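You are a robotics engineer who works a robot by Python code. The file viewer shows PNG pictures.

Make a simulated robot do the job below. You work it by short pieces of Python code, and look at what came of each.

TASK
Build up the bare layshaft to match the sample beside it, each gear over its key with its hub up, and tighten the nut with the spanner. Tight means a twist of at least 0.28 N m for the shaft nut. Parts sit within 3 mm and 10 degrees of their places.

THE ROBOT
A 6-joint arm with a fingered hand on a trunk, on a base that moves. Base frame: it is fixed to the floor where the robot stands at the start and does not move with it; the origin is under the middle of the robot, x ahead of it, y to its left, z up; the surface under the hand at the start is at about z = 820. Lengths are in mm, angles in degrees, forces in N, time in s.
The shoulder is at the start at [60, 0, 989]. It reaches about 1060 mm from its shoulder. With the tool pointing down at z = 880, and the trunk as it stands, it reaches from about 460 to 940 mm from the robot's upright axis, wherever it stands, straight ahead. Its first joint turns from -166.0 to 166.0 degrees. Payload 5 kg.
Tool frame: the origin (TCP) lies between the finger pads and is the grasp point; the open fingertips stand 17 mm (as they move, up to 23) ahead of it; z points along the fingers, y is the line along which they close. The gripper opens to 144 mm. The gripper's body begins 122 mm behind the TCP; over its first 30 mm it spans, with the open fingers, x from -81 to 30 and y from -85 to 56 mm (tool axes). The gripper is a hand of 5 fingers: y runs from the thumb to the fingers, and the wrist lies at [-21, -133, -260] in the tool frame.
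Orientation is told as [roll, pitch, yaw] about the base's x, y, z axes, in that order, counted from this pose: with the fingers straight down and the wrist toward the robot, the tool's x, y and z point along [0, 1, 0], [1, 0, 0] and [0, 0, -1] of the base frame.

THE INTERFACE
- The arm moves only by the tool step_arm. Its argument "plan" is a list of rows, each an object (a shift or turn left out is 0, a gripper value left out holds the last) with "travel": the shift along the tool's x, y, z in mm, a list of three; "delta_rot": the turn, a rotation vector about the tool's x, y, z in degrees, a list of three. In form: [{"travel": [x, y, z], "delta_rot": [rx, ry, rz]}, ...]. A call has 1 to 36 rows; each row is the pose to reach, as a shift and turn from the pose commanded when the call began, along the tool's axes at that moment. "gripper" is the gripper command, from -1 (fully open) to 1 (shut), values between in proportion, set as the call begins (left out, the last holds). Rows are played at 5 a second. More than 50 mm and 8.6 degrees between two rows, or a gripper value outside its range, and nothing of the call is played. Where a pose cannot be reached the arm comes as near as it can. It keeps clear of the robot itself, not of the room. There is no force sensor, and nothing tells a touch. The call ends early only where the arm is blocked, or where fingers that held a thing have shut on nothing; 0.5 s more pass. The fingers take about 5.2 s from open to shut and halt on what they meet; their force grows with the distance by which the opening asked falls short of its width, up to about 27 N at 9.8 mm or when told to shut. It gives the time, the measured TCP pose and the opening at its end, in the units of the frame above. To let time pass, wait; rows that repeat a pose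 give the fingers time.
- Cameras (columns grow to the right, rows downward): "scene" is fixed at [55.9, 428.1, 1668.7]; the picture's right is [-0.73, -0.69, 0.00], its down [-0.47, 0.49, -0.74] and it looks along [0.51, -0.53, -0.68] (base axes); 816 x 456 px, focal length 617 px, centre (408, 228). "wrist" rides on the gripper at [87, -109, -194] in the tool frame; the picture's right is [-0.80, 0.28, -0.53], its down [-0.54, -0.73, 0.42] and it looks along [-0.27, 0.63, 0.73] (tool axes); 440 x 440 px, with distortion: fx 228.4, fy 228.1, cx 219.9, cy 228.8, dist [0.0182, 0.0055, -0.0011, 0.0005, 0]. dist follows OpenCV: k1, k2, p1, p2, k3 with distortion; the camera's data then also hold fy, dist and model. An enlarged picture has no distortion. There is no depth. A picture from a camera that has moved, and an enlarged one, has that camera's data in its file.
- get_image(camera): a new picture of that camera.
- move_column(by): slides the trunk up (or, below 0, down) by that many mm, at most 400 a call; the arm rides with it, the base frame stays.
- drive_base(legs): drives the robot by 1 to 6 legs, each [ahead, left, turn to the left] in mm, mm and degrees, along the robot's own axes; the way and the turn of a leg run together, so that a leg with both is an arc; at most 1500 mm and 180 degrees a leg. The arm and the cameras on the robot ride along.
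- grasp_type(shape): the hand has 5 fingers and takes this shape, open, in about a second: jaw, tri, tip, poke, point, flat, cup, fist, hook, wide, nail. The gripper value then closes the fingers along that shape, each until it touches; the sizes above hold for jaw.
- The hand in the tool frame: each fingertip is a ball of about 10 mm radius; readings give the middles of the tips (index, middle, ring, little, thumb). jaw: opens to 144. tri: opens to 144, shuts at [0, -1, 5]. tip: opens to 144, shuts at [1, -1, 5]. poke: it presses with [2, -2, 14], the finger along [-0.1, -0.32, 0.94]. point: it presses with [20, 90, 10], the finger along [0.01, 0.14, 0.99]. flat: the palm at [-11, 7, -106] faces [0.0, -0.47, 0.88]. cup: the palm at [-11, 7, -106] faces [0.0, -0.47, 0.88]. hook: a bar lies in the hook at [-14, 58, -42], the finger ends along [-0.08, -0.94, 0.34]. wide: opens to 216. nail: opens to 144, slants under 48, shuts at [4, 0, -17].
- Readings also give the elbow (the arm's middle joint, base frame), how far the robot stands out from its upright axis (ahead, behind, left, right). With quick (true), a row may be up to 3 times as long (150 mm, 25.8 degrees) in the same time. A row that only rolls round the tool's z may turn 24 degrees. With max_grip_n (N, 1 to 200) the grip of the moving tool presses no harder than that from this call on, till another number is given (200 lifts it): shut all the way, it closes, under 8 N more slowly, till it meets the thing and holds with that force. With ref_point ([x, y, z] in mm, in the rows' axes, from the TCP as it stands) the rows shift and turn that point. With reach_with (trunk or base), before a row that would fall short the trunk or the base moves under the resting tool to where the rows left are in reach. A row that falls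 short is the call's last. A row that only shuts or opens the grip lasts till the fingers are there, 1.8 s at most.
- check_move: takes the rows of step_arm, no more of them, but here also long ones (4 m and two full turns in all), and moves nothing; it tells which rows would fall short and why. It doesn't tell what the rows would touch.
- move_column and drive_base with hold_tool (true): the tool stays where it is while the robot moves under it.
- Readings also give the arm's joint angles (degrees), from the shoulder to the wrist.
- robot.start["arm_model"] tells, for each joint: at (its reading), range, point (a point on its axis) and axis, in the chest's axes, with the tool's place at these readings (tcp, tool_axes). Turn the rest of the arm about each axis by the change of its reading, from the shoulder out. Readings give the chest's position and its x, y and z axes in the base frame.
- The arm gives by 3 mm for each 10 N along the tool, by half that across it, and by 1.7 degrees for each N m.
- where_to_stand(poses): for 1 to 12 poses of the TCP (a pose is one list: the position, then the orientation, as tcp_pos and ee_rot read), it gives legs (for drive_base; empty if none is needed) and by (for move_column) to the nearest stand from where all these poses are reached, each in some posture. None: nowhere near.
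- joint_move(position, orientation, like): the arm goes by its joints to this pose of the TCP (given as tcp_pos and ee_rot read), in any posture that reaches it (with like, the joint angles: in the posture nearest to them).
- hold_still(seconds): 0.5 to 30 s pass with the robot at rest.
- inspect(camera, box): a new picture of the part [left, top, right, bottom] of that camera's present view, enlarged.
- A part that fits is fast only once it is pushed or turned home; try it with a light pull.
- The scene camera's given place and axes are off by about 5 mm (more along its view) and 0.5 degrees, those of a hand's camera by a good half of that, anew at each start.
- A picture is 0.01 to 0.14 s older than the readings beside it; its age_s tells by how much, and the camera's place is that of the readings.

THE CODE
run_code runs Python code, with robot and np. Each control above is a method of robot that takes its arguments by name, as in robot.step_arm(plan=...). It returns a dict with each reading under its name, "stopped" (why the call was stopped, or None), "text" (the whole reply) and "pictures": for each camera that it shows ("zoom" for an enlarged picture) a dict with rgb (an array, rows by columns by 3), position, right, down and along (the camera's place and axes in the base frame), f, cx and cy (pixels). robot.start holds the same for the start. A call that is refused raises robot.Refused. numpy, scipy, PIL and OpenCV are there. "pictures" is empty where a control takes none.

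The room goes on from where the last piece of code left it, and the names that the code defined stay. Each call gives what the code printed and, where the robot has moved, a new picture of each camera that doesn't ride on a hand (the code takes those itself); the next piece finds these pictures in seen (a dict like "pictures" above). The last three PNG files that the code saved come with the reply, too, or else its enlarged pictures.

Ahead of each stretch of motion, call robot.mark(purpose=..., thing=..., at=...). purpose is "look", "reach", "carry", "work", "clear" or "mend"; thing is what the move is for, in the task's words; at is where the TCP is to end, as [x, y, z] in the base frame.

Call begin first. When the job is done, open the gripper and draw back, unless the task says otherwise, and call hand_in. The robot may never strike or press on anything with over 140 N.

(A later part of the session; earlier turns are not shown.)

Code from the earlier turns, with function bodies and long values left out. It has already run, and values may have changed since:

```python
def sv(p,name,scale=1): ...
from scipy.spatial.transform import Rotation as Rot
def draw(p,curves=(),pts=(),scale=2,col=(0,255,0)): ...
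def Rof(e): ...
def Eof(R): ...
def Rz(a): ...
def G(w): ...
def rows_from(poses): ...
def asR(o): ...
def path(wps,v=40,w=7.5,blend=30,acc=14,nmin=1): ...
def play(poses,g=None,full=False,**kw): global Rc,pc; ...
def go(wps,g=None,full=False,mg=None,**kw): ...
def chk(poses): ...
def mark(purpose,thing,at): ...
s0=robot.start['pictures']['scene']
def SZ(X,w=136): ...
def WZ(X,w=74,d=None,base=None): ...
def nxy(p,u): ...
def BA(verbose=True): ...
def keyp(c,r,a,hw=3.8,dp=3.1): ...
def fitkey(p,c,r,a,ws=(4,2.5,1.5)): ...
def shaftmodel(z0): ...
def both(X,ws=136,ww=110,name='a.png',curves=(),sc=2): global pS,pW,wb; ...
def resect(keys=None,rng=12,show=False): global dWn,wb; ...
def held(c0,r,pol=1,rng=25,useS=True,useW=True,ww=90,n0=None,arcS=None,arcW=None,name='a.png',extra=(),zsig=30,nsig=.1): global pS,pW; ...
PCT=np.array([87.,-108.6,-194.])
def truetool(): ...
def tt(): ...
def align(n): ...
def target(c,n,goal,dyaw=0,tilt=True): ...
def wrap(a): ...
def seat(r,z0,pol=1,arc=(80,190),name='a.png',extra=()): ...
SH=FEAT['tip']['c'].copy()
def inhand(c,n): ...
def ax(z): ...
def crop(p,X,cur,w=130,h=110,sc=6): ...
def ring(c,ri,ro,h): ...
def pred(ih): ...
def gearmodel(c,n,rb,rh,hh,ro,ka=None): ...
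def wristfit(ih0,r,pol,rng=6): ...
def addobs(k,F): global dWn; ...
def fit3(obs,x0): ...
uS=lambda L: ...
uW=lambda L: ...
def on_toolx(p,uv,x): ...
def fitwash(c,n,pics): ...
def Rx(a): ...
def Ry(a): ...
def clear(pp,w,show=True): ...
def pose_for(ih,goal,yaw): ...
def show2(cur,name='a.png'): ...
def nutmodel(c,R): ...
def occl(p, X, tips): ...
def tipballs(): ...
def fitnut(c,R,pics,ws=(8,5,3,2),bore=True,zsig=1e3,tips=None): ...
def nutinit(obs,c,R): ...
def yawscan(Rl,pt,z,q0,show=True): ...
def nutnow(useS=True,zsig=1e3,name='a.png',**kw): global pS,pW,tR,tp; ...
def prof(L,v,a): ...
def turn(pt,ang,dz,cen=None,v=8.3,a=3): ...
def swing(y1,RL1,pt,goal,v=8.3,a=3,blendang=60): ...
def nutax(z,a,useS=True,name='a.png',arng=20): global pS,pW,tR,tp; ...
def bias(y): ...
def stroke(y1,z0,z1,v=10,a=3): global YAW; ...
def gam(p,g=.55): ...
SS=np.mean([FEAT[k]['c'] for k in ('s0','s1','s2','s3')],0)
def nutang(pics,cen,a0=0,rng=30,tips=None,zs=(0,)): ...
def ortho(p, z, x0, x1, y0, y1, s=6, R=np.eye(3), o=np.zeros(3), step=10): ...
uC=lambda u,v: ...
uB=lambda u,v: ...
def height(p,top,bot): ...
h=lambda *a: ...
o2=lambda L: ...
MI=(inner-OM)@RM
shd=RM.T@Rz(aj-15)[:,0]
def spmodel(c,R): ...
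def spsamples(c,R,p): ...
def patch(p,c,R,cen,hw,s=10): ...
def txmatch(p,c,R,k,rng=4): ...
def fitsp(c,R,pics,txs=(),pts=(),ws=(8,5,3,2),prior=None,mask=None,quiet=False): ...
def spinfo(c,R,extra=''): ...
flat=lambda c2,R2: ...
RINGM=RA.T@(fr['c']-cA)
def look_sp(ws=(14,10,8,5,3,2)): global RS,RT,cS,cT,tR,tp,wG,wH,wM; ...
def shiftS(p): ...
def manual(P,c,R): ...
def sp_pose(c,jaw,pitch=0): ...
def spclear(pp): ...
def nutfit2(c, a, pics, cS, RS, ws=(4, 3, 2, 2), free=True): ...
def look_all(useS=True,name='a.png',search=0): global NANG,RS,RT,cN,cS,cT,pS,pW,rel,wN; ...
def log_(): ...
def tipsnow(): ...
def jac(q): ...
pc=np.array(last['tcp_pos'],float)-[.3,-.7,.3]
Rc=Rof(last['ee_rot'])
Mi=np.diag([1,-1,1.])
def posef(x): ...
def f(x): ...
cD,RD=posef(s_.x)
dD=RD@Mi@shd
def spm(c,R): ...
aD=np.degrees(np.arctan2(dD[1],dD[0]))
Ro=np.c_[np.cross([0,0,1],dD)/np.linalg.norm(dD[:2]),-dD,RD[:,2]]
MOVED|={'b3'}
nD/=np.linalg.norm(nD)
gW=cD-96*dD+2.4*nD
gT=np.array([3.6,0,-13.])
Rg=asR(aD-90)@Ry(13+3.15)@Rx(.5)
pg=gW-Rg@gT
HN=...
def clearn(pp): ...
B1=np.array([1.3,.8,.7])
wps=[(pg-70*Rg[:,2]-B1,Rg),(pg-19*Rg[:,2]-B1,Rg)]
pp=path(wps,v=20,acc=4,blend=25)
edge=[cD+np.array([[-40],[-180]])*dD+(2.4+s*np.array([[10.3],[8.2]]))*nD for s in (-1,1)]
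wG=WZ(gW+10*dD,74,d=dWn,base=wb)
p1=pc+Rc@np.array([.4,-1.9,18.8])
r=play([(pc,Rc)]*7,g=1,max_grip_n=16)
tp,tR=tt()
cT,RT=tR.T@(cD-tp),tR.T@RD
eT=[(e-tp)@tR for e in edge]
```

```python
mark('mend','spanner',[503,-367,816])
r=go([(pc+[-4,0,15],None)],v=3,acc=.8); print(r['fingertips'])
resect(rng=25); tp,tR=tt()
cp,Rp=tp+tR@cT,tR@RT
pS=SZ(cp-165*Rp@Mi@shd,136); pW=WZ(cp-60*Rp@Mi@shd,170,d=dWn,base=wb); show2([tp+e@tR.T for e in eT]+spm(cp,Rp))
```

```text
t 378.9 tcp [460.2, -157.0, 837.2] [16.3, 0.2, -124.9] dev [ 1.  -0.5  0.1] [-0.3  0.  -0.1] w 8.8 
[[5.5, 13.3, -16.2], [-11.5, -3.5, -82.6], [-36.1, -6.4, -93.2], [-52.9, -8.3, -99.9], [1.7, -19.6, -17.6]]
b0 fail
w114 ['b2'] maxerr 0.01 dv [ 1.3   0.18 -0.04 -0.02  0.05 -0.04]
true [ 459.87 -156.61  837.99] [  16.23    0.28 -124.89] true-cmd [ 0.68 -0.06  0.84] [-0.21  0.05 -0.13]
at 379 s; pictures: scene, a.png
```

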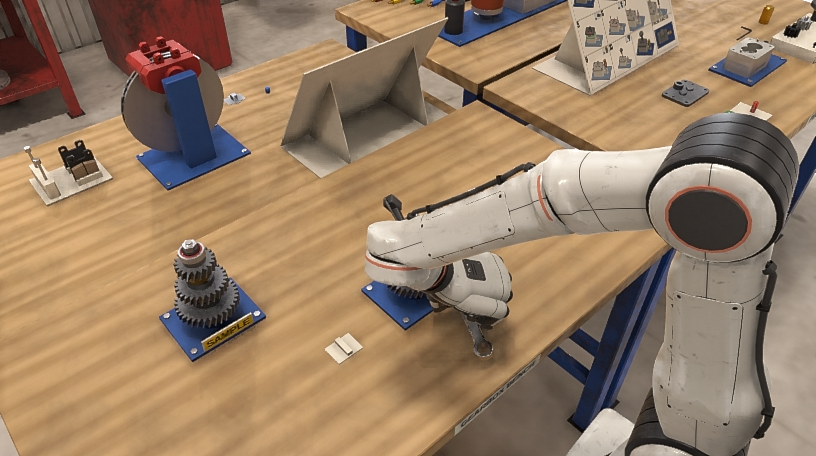

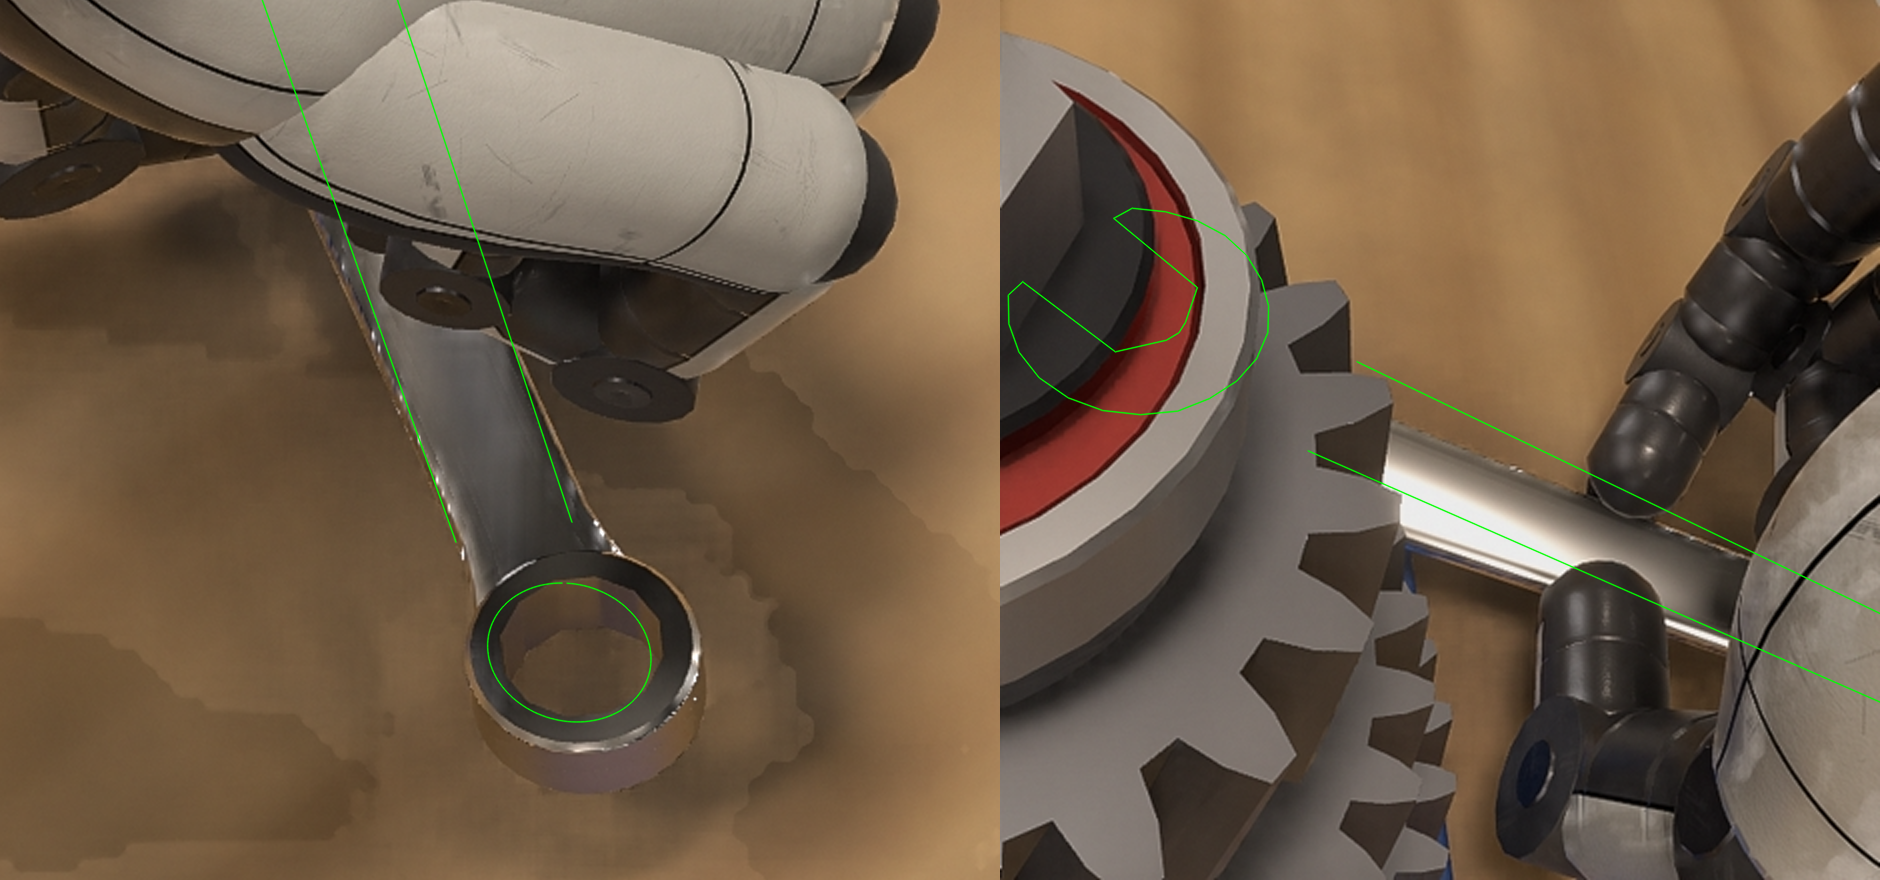

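```python
RLp=Ry(14.5)@Rx(0)
Rf=asR(-178.5)@RLp; pf=np.array([503.3,-367.5,827.6])-Rf@np.array([3.6,-3,-11.6]); print(pf)
HN=np.array([[3,-20,-18,11.5],[1,-33,-23,12],[-1.5,-46,-29,15],[-4,-52,-50,15],[-5,-55,-70,17],[87,-109,-194,25],[60,-115,-225,18],[0,-60,-110,30],[-21,-91,-204,45],[-21,-133,-260,45],[0,-65,-165,30],[-45,-65,-165,30]],float)
wps=[([432,-215,862],asR(-128)@Ry(15.5)),([450,-335,860],asR(-155)@RLp),(pf+[0,0,20],Rf)]
pp=path(wps,v=17,w=4.5,acc=2.5,blend=40); chk(pp); clearn(pp)
out=[]
for p,R in pp:
    X=np.vstack(spm(p+R@cT,R@RT)); out.append(np.linalg.norm(X[:,:2]-SH[:2],axis=1).min()-53)
print(np.round(out)); print(robot.check_move(plan=rows_from(pp))['text'][:40])
```

```text
[ 500.29 -367.    815.47]
rows 23 ik err 0.0 max dq 4.3 end [ 20.  35.   0.  86. -60. 111. 133.]
clear [12. 13. 14. 17. 22. 28. 35. 44. 48. 52. 51. 51. 54. 60. 66. 71. 73. 76. 80. 84. 88. 90. 91.]
[ 12.  16.  22.  30.  41.  55.  73.  93. 113. 131. 128. 125. 123. 118. 112. 104.  96.  90.  87.  84.  83.  83.  83.]
every row is in reach
fingertips at the
at 379 s; pictures: scene
```

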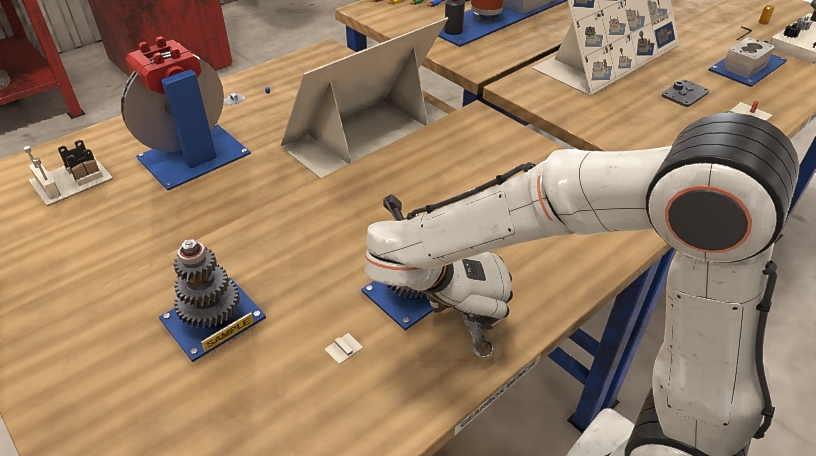

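```python
wps=[([442,-220,858],asR(-129)@Ry(15.5)),([463,-325,856],asR(-157)@RLp),(pf+[0,0,18],Rf)]
pp=path(wps,v=17,w=4.5,acc=2.5,blend=40); chk(pp); clearn(pp)
mark('carry','spanner',pf)
r=play(pp); print(r['fingertips'])
MOVED-={'b3'}
resect(rng=25); tp,tR=tt(); cp,Rp=tp+tR@cT,tR@RT
pS=SZ(cp-165*Rp@Mi@shd,136); pW=WZ(cp,90,d=dWn,base=wb); show2(spm(cp,Rp))
```

```text
rows 22 ik err 0.0 max dq 4.1 end [ 20.  35.   0.  86. -60. 111. 134.]
clear [12. 12. 13. 14. 17. 22. 29. 35. 39. 40. 36. 38. 43. 52. 59. 64. 70. 76. 82. 87. 90. 91.]
t 383.9 tcp [499.4, -368.2, 833.7] [14.6, -0.2, -178.1] dev [-0.9 -1.2  0.2] [-0.1  0.2  0.4] w 7.9 
[[3.3, 12.8, -15.3], [-12.1, -3.6, -82.2], [-36.1, -6.4, -93.2], [-52.9, -8.3, -99.9], [2.8, -20.1, -16.4]]
w115 ['b3'] maxerr 0.01 dv [-0.01 -0.77  0.34  0.1  -0.02 -0.04]
true [ 500.11 -368.45  833.69] [  14.74   -0.25 -178.08] true-cmd [-0.17 -1.45  0.22] [-0.25  0.25  0.42]
at 384 s; pictures: scene, a.png
```

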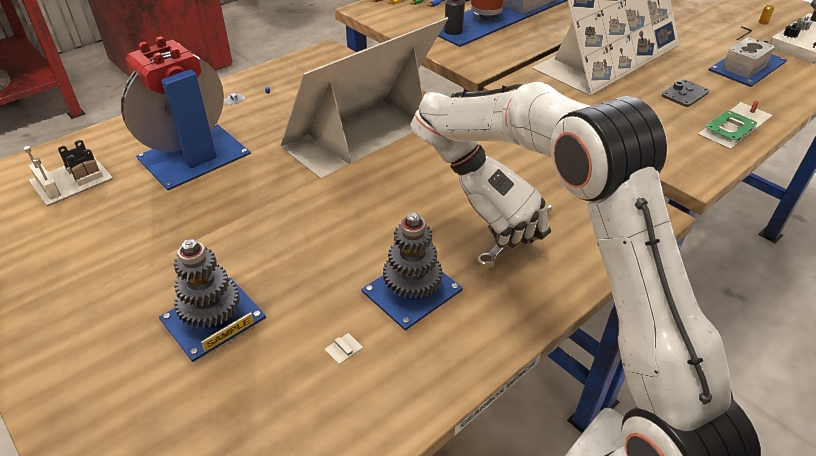

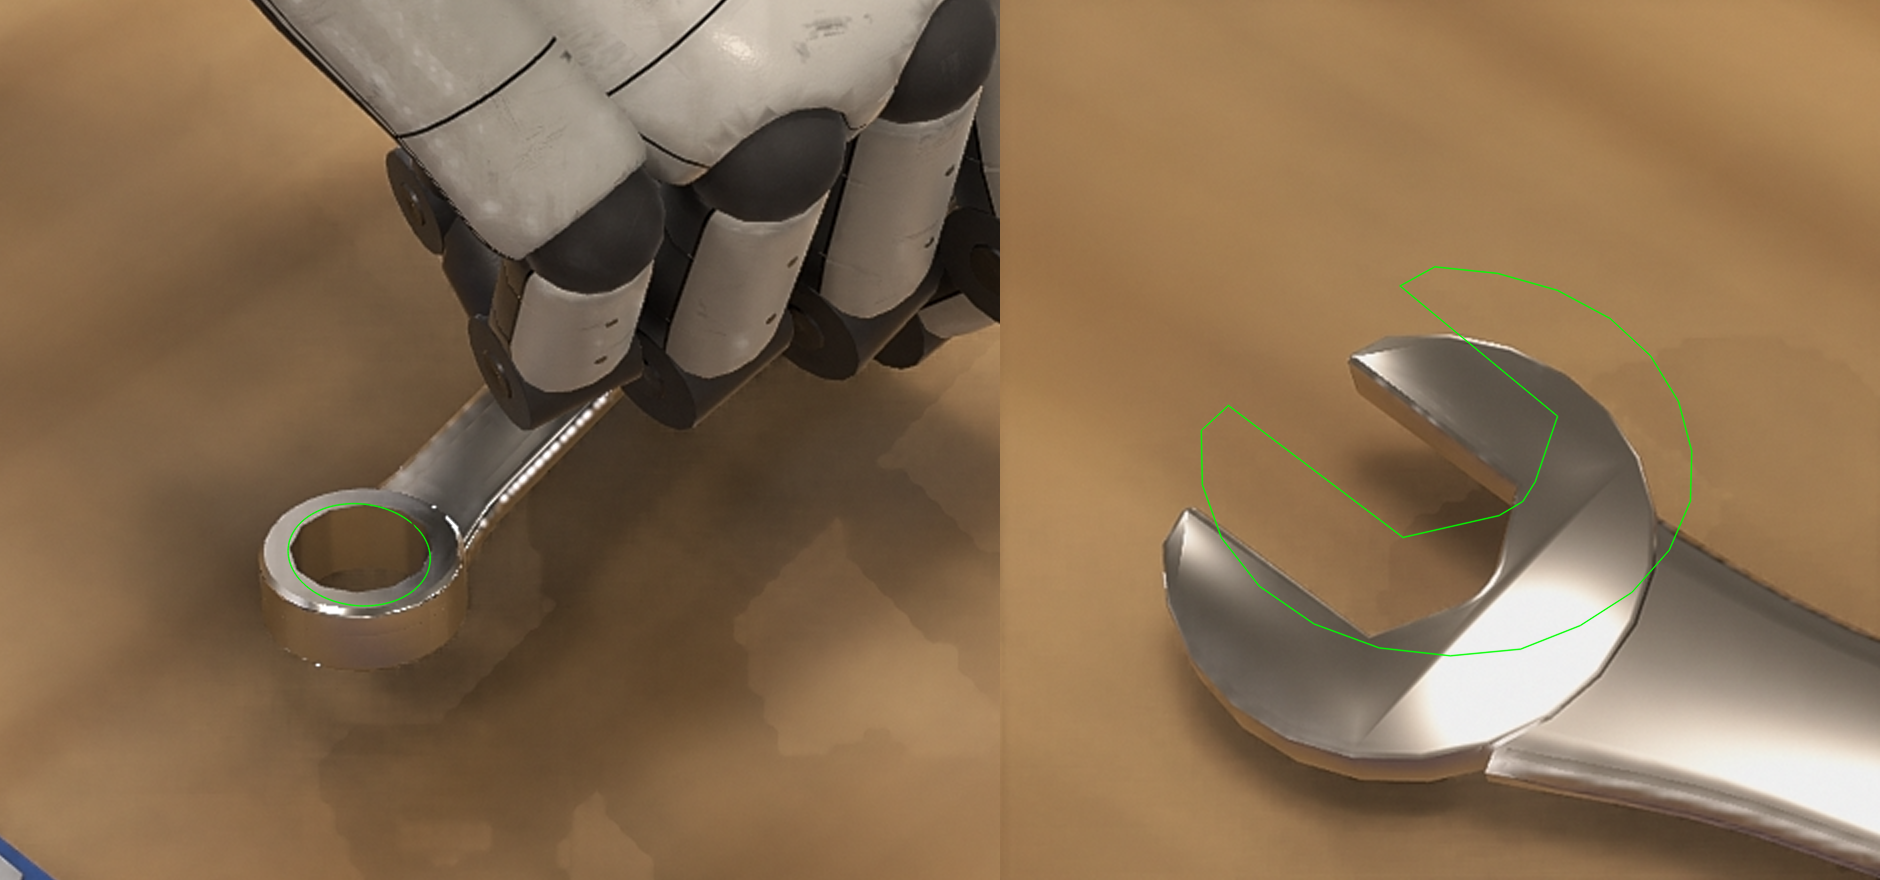

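```python
P=[(pW,Mi@MI[0],uW((1351,359)),1),(pW,Mi@MI[1],uW((1520,486)),1),(pW,Mi@MI[5],uW((1371,638)),1),(pW,Mi@MI[6],uW((1190,511)),1),(dict(pS,position=pS['position']+[.8,-.5,0]),Mi@RINGM,uS((361,548)),4)]
c5,R5=manual(P,cp,Rp); d5=R5@Mi@shd; n5=R5@np.cross([0,0,1],Mi@shd); g5=c5-96*d5+2.4*n5
print(c5,'dir',np.degrees(np.arctan2(d5[1],d5[0])),'pitch',np.degrees(np.arcsin(d5[2])),'roll',np.degrees(np.arcsin(n5[2])),'grip',g5,tR.T@(g5-tp))
show2(spm(c5,R5))
```

```text
res 0.15
[ 508.58 -464.98  845.06] dir -85.7840884508412 pitch -0.5431168706693287 roll -13.346894020092735 grip [ 503.85 -369.07  845.42] [  3.71  -3.66 -11.17]
at 384 s; pictures: a.png
```

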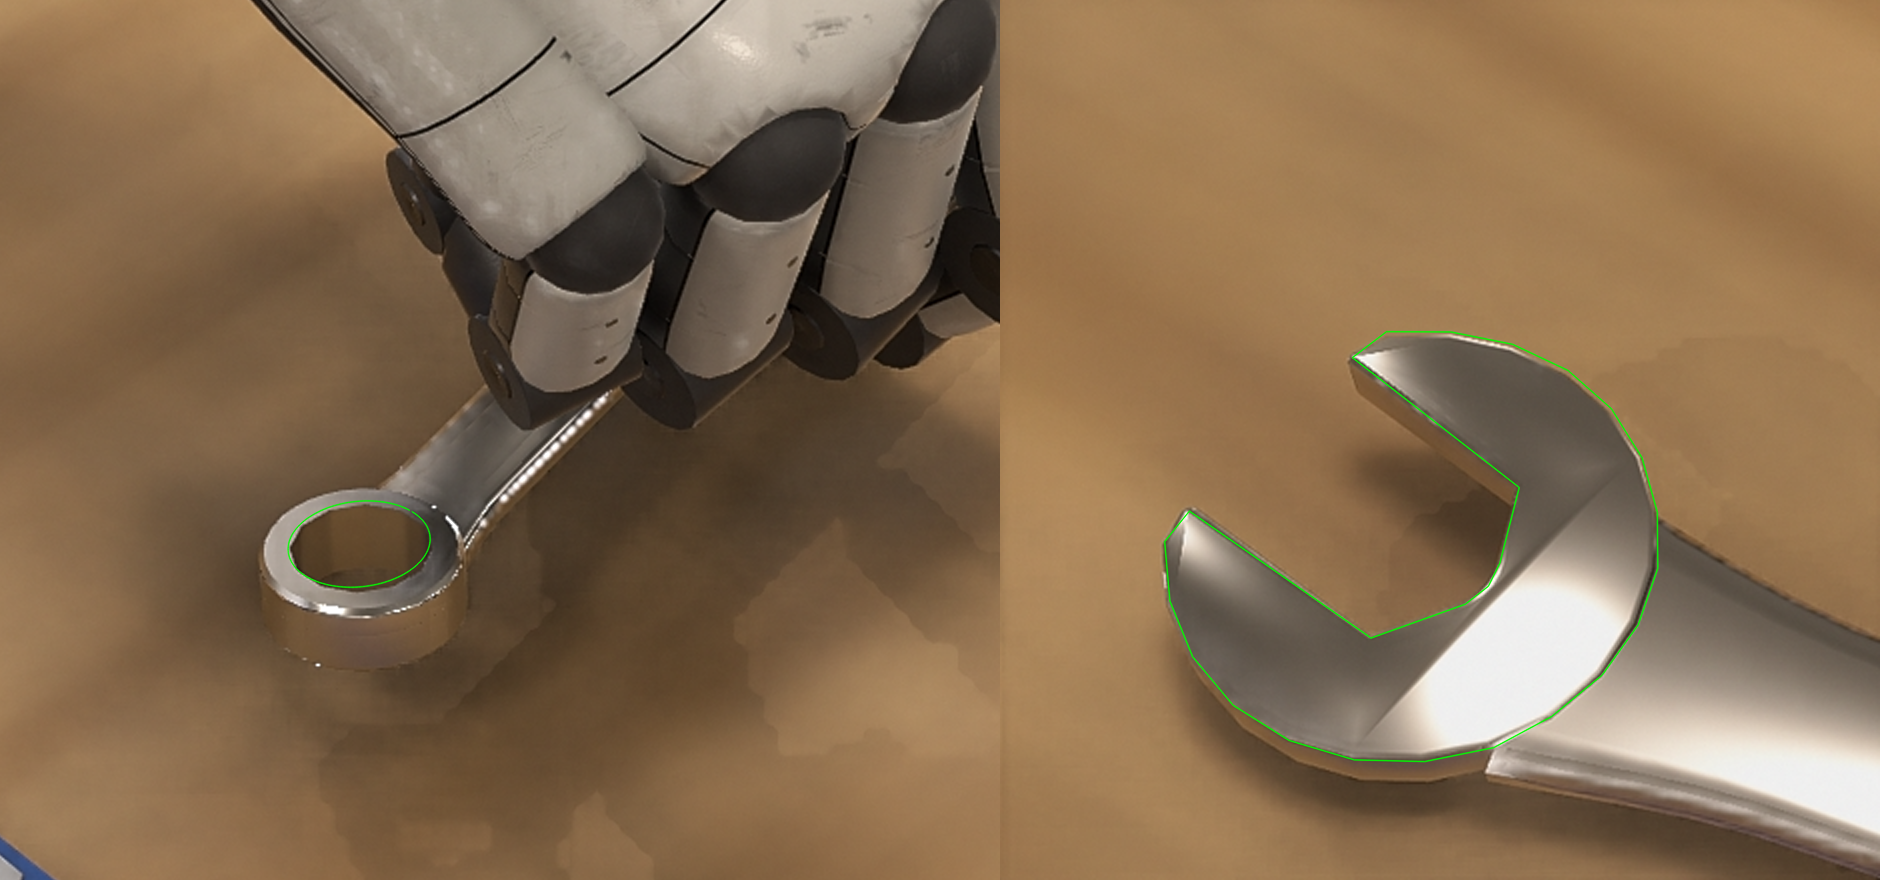

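```python
gt=tR.T@(g5-tp)
R6=Rz(-4)@Rot.from_rotvec(np.radians(6)*d5).as_matrix()@Rc; p6=pc+Rc@gt+[0,1,828.9-g5[2]]-R6@gt; print(p6,Eof(R6))
mark('carry','spanner',p6)
r=go([(p6+[0,0,4],R6),(p6,R6)],v=4,w=1.8,acc=1,blend=2); print(r['fingertips'])
mark('clear','spanner',[480,-380,960])
r=play([(pc,Rc)]*5,g=G(38),max_grip_n=200); print(r['fingertips'])
resect(rng=25); tp,tR=tt()
pS=SZ(np.array([503,-310,825.]),136); pW=WZ(np.array([503,-420,825.]),170,d=dWn,base=wb); show2([])
```

```text
[ 501.59 -365.73  816.64] [ 14.21   5.99 177.43]
t 385.8 tcp [501.5, -366.4, 816.9] [14.3, 5.9, 177.2] dev [-0.1 -0.7  0.3] [-0.1  0.1 -0.2] w 8.4 
[[5.0, 12.9, -14.9], [-12.1, -3.6, -82.2], [-36.1, -6.4, -93.2], [-52.9, -8.3, -99.9], [3.1, -20.0, -17.3]]
t 388.6 tcp [500.2, -366.2, 816.1] [14.3, 5.9, 177.2] dev [-1.4 -0.5 -0.5] [-0.1  0.1 -0.2] w 38.3 
[[3.6, 29.2, -15.7], [-12.9, -4.9, -67.1], [-35.2, -10.0, -78.4], [-51.0, -11.7, -87.7], [3.4, -29.9, -18.4]]
no features
true [ 501.73 -367.75  816.21] [ 14.44   5.81 177.36] true-cmd [ 0.14 -2.02 -0.42] [-0.22  0.19 -0.09]
at 389 s; pictures: scene, a.png
```

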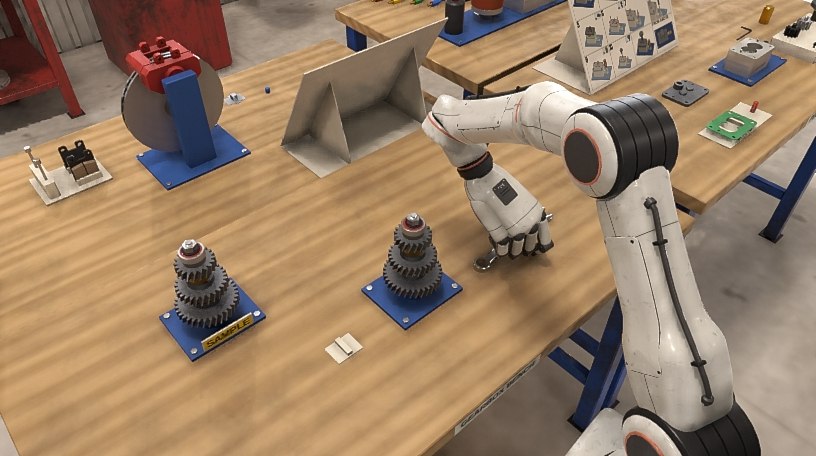

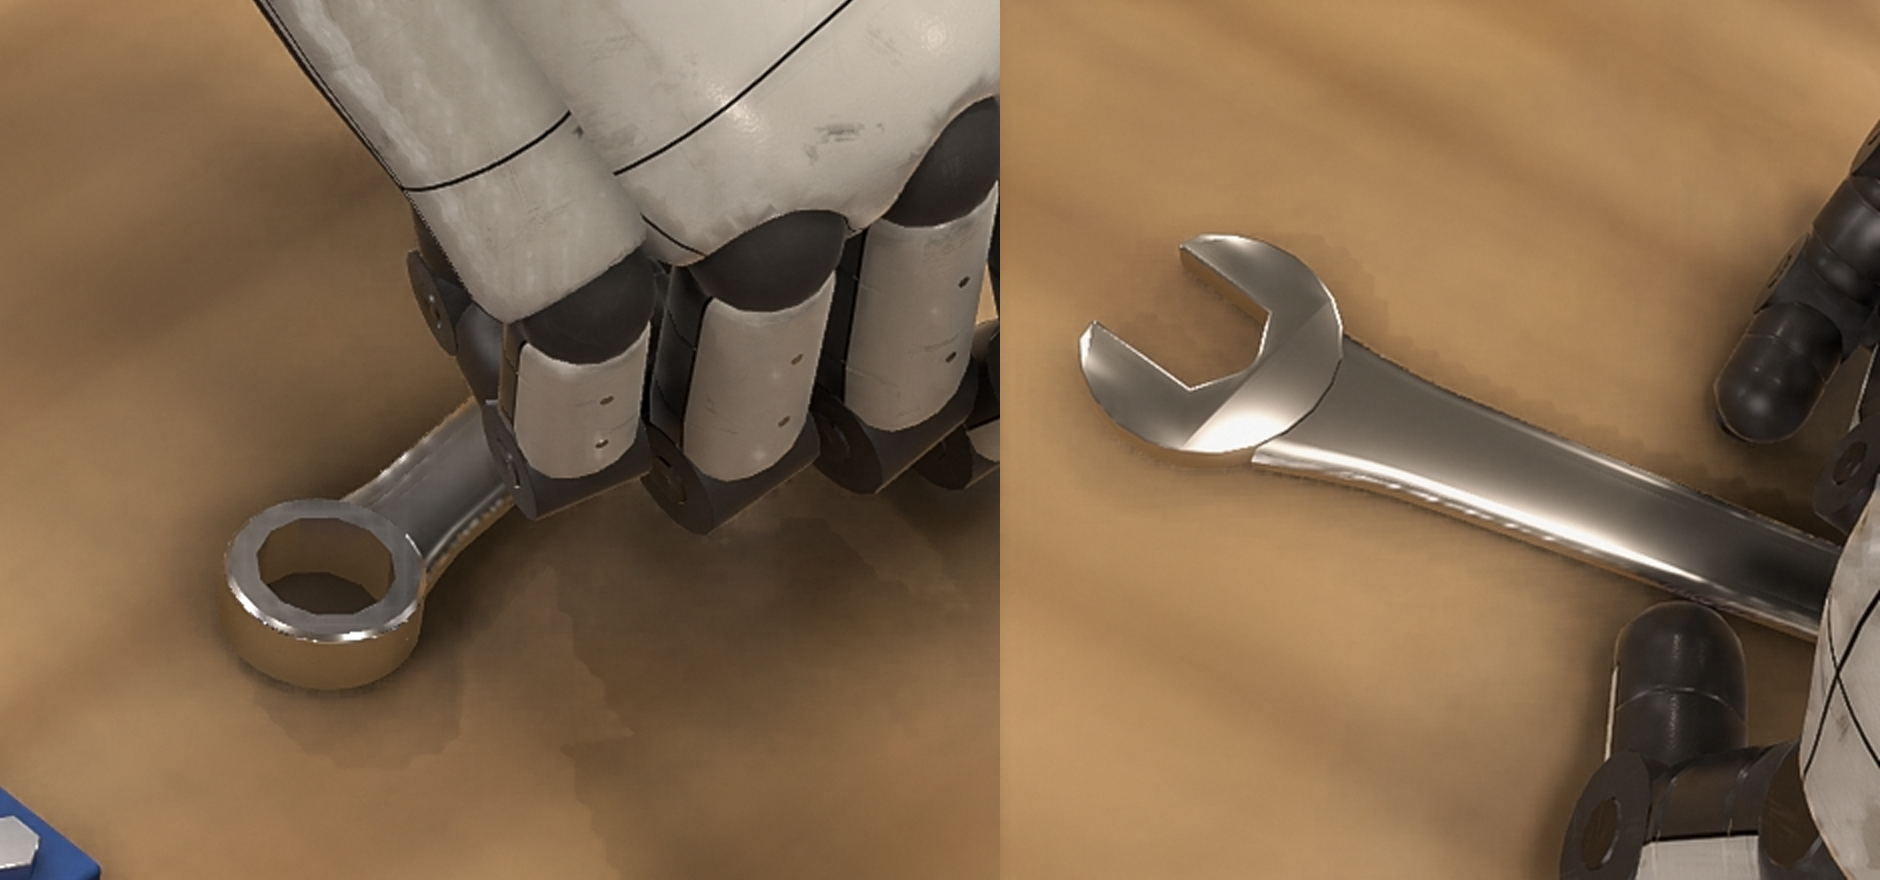

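```python
pe=np.array([490,-400,1010.]); mark('clear','spanner',pe)
pp=path([(pc+[0,0,70],Rc),(pe,asR(-180)@Ry(4))],v=22,acc=8,blend=30); chk(pp); clearn(pp)
r=play(pp,g=-1)
pB_=SZ(ax(915),215); pS_=SZ(np.r_[SS[:2],915],215)
sv(np.hstack([draw(pS_,[])[:,366:1266],draw(pB_,[])[:,366:1266]]),'a.png')
pN=SZ(ax(999),68); cN,NANG=nutfit2(ax(998.7),-119,[pN],None,None); print(cN,NANG)
pA2=SZ(np.array([503,-361,824.]),136)
sv(np.hstack([draw(pN,[nutmodel(cN,Rz(NANG))[0]],scale=1),draw(pA2,[],scale=1)]),'b.png')
s1=robot.get_image(camera='scene')['pictures']['scene']; sv(np.hstack([s0['rgb'],s1['rgb']]).astype(np.uint8),'c.png')
```

```text
rows 12 ik err 0.0 max dq 9.0 end [ 27.  32.   0.  63. -88. 155.  84.]
clear [ 93.  95.  99. 109. 124. 141. 160. 179. 200. 218. 230. 232.]
t 391.4 tcp [488.3, -400.6, 1010.6] [4.0, 0.3, 179.7] dev [-1.7 -0.6  0.6] [-0.  -0.3 -0.3] w 141.8 
[ 554.46 -128.16 1000.05] -118.61748724772673
at 391 s; pictures: scene, a.png, b.png, c.png
```

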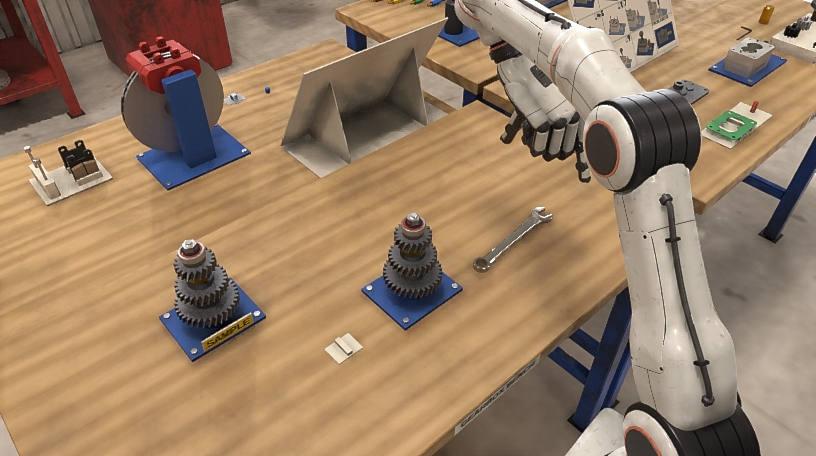

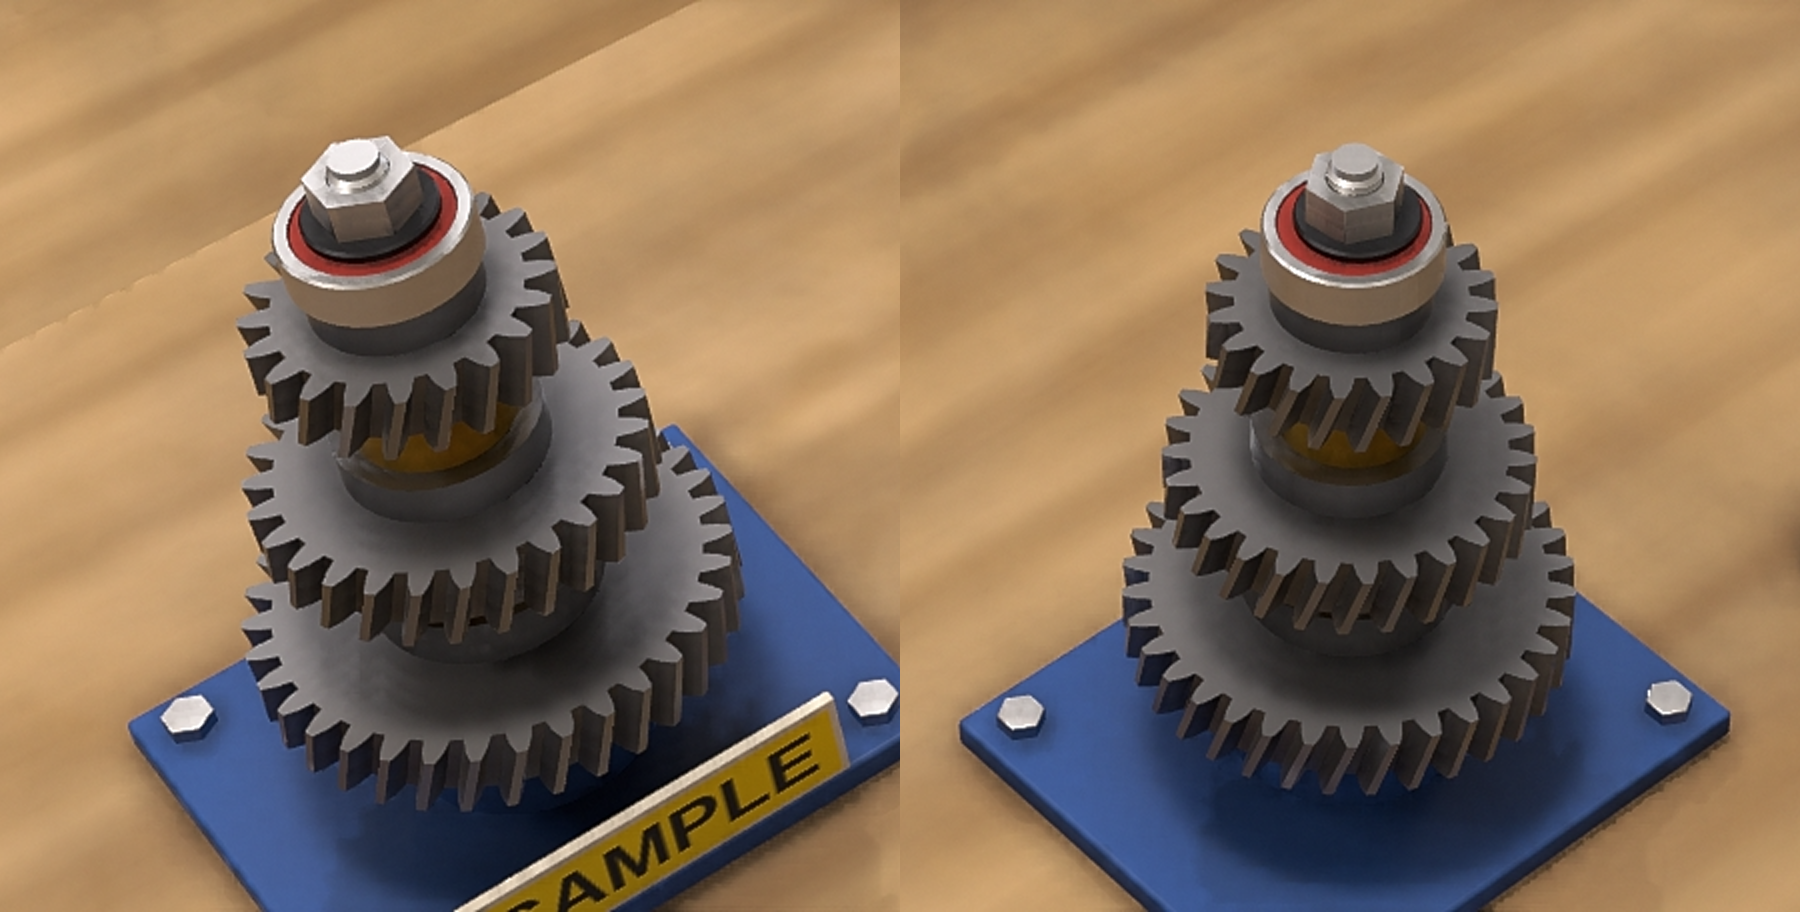

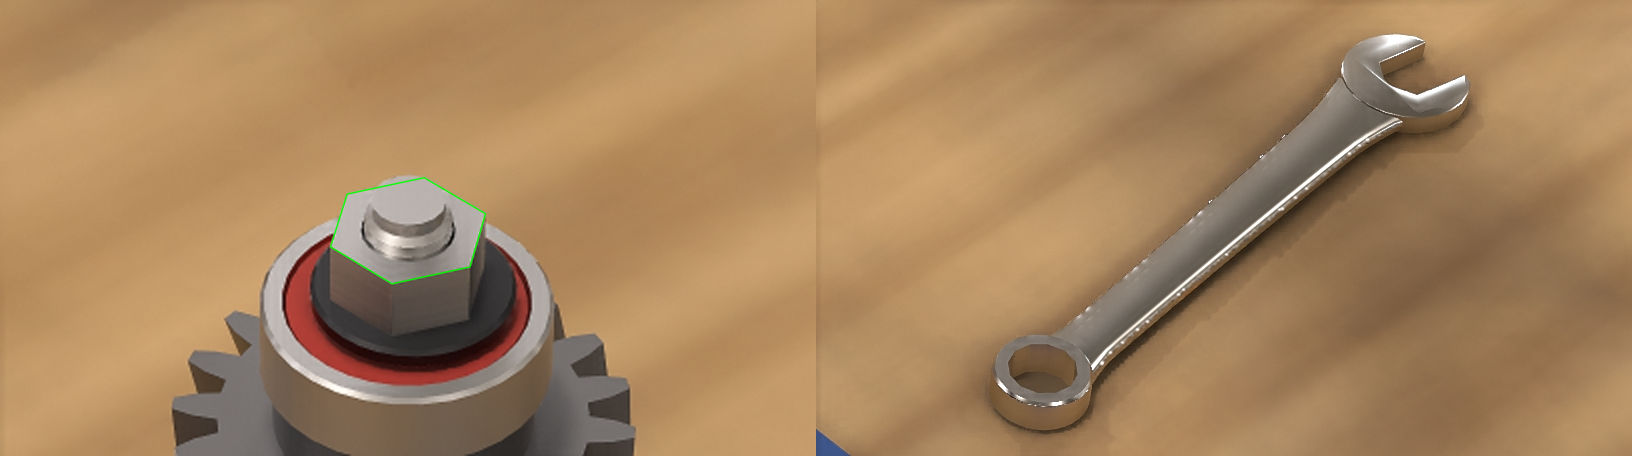

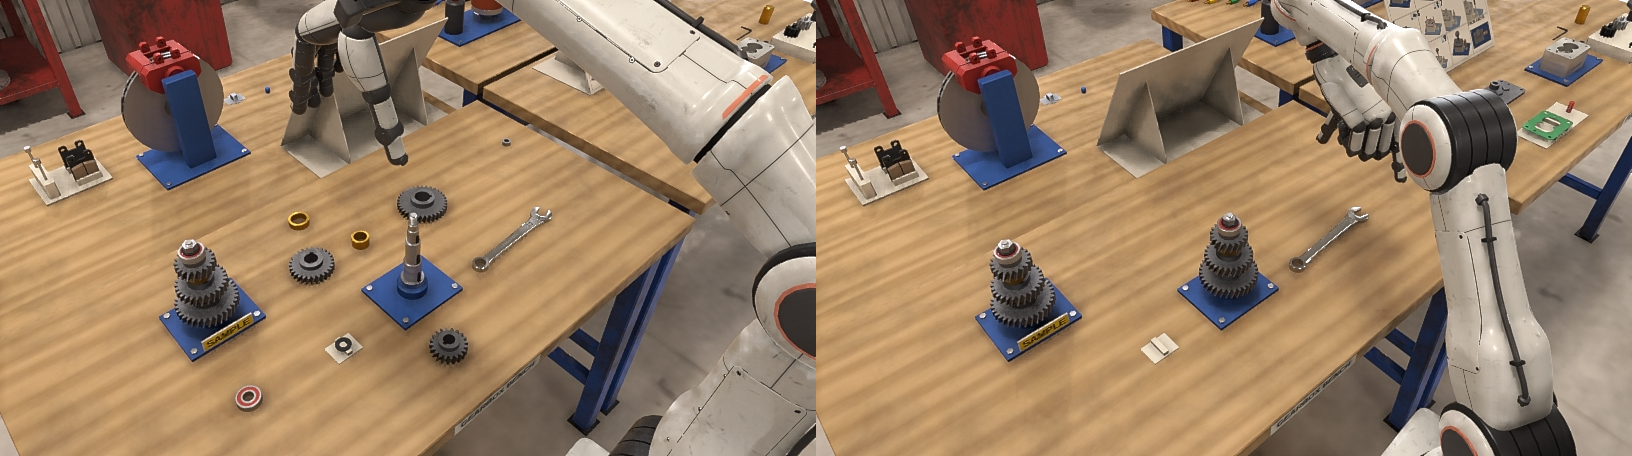

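Request:
hand_in()

```text
Handed in.
```

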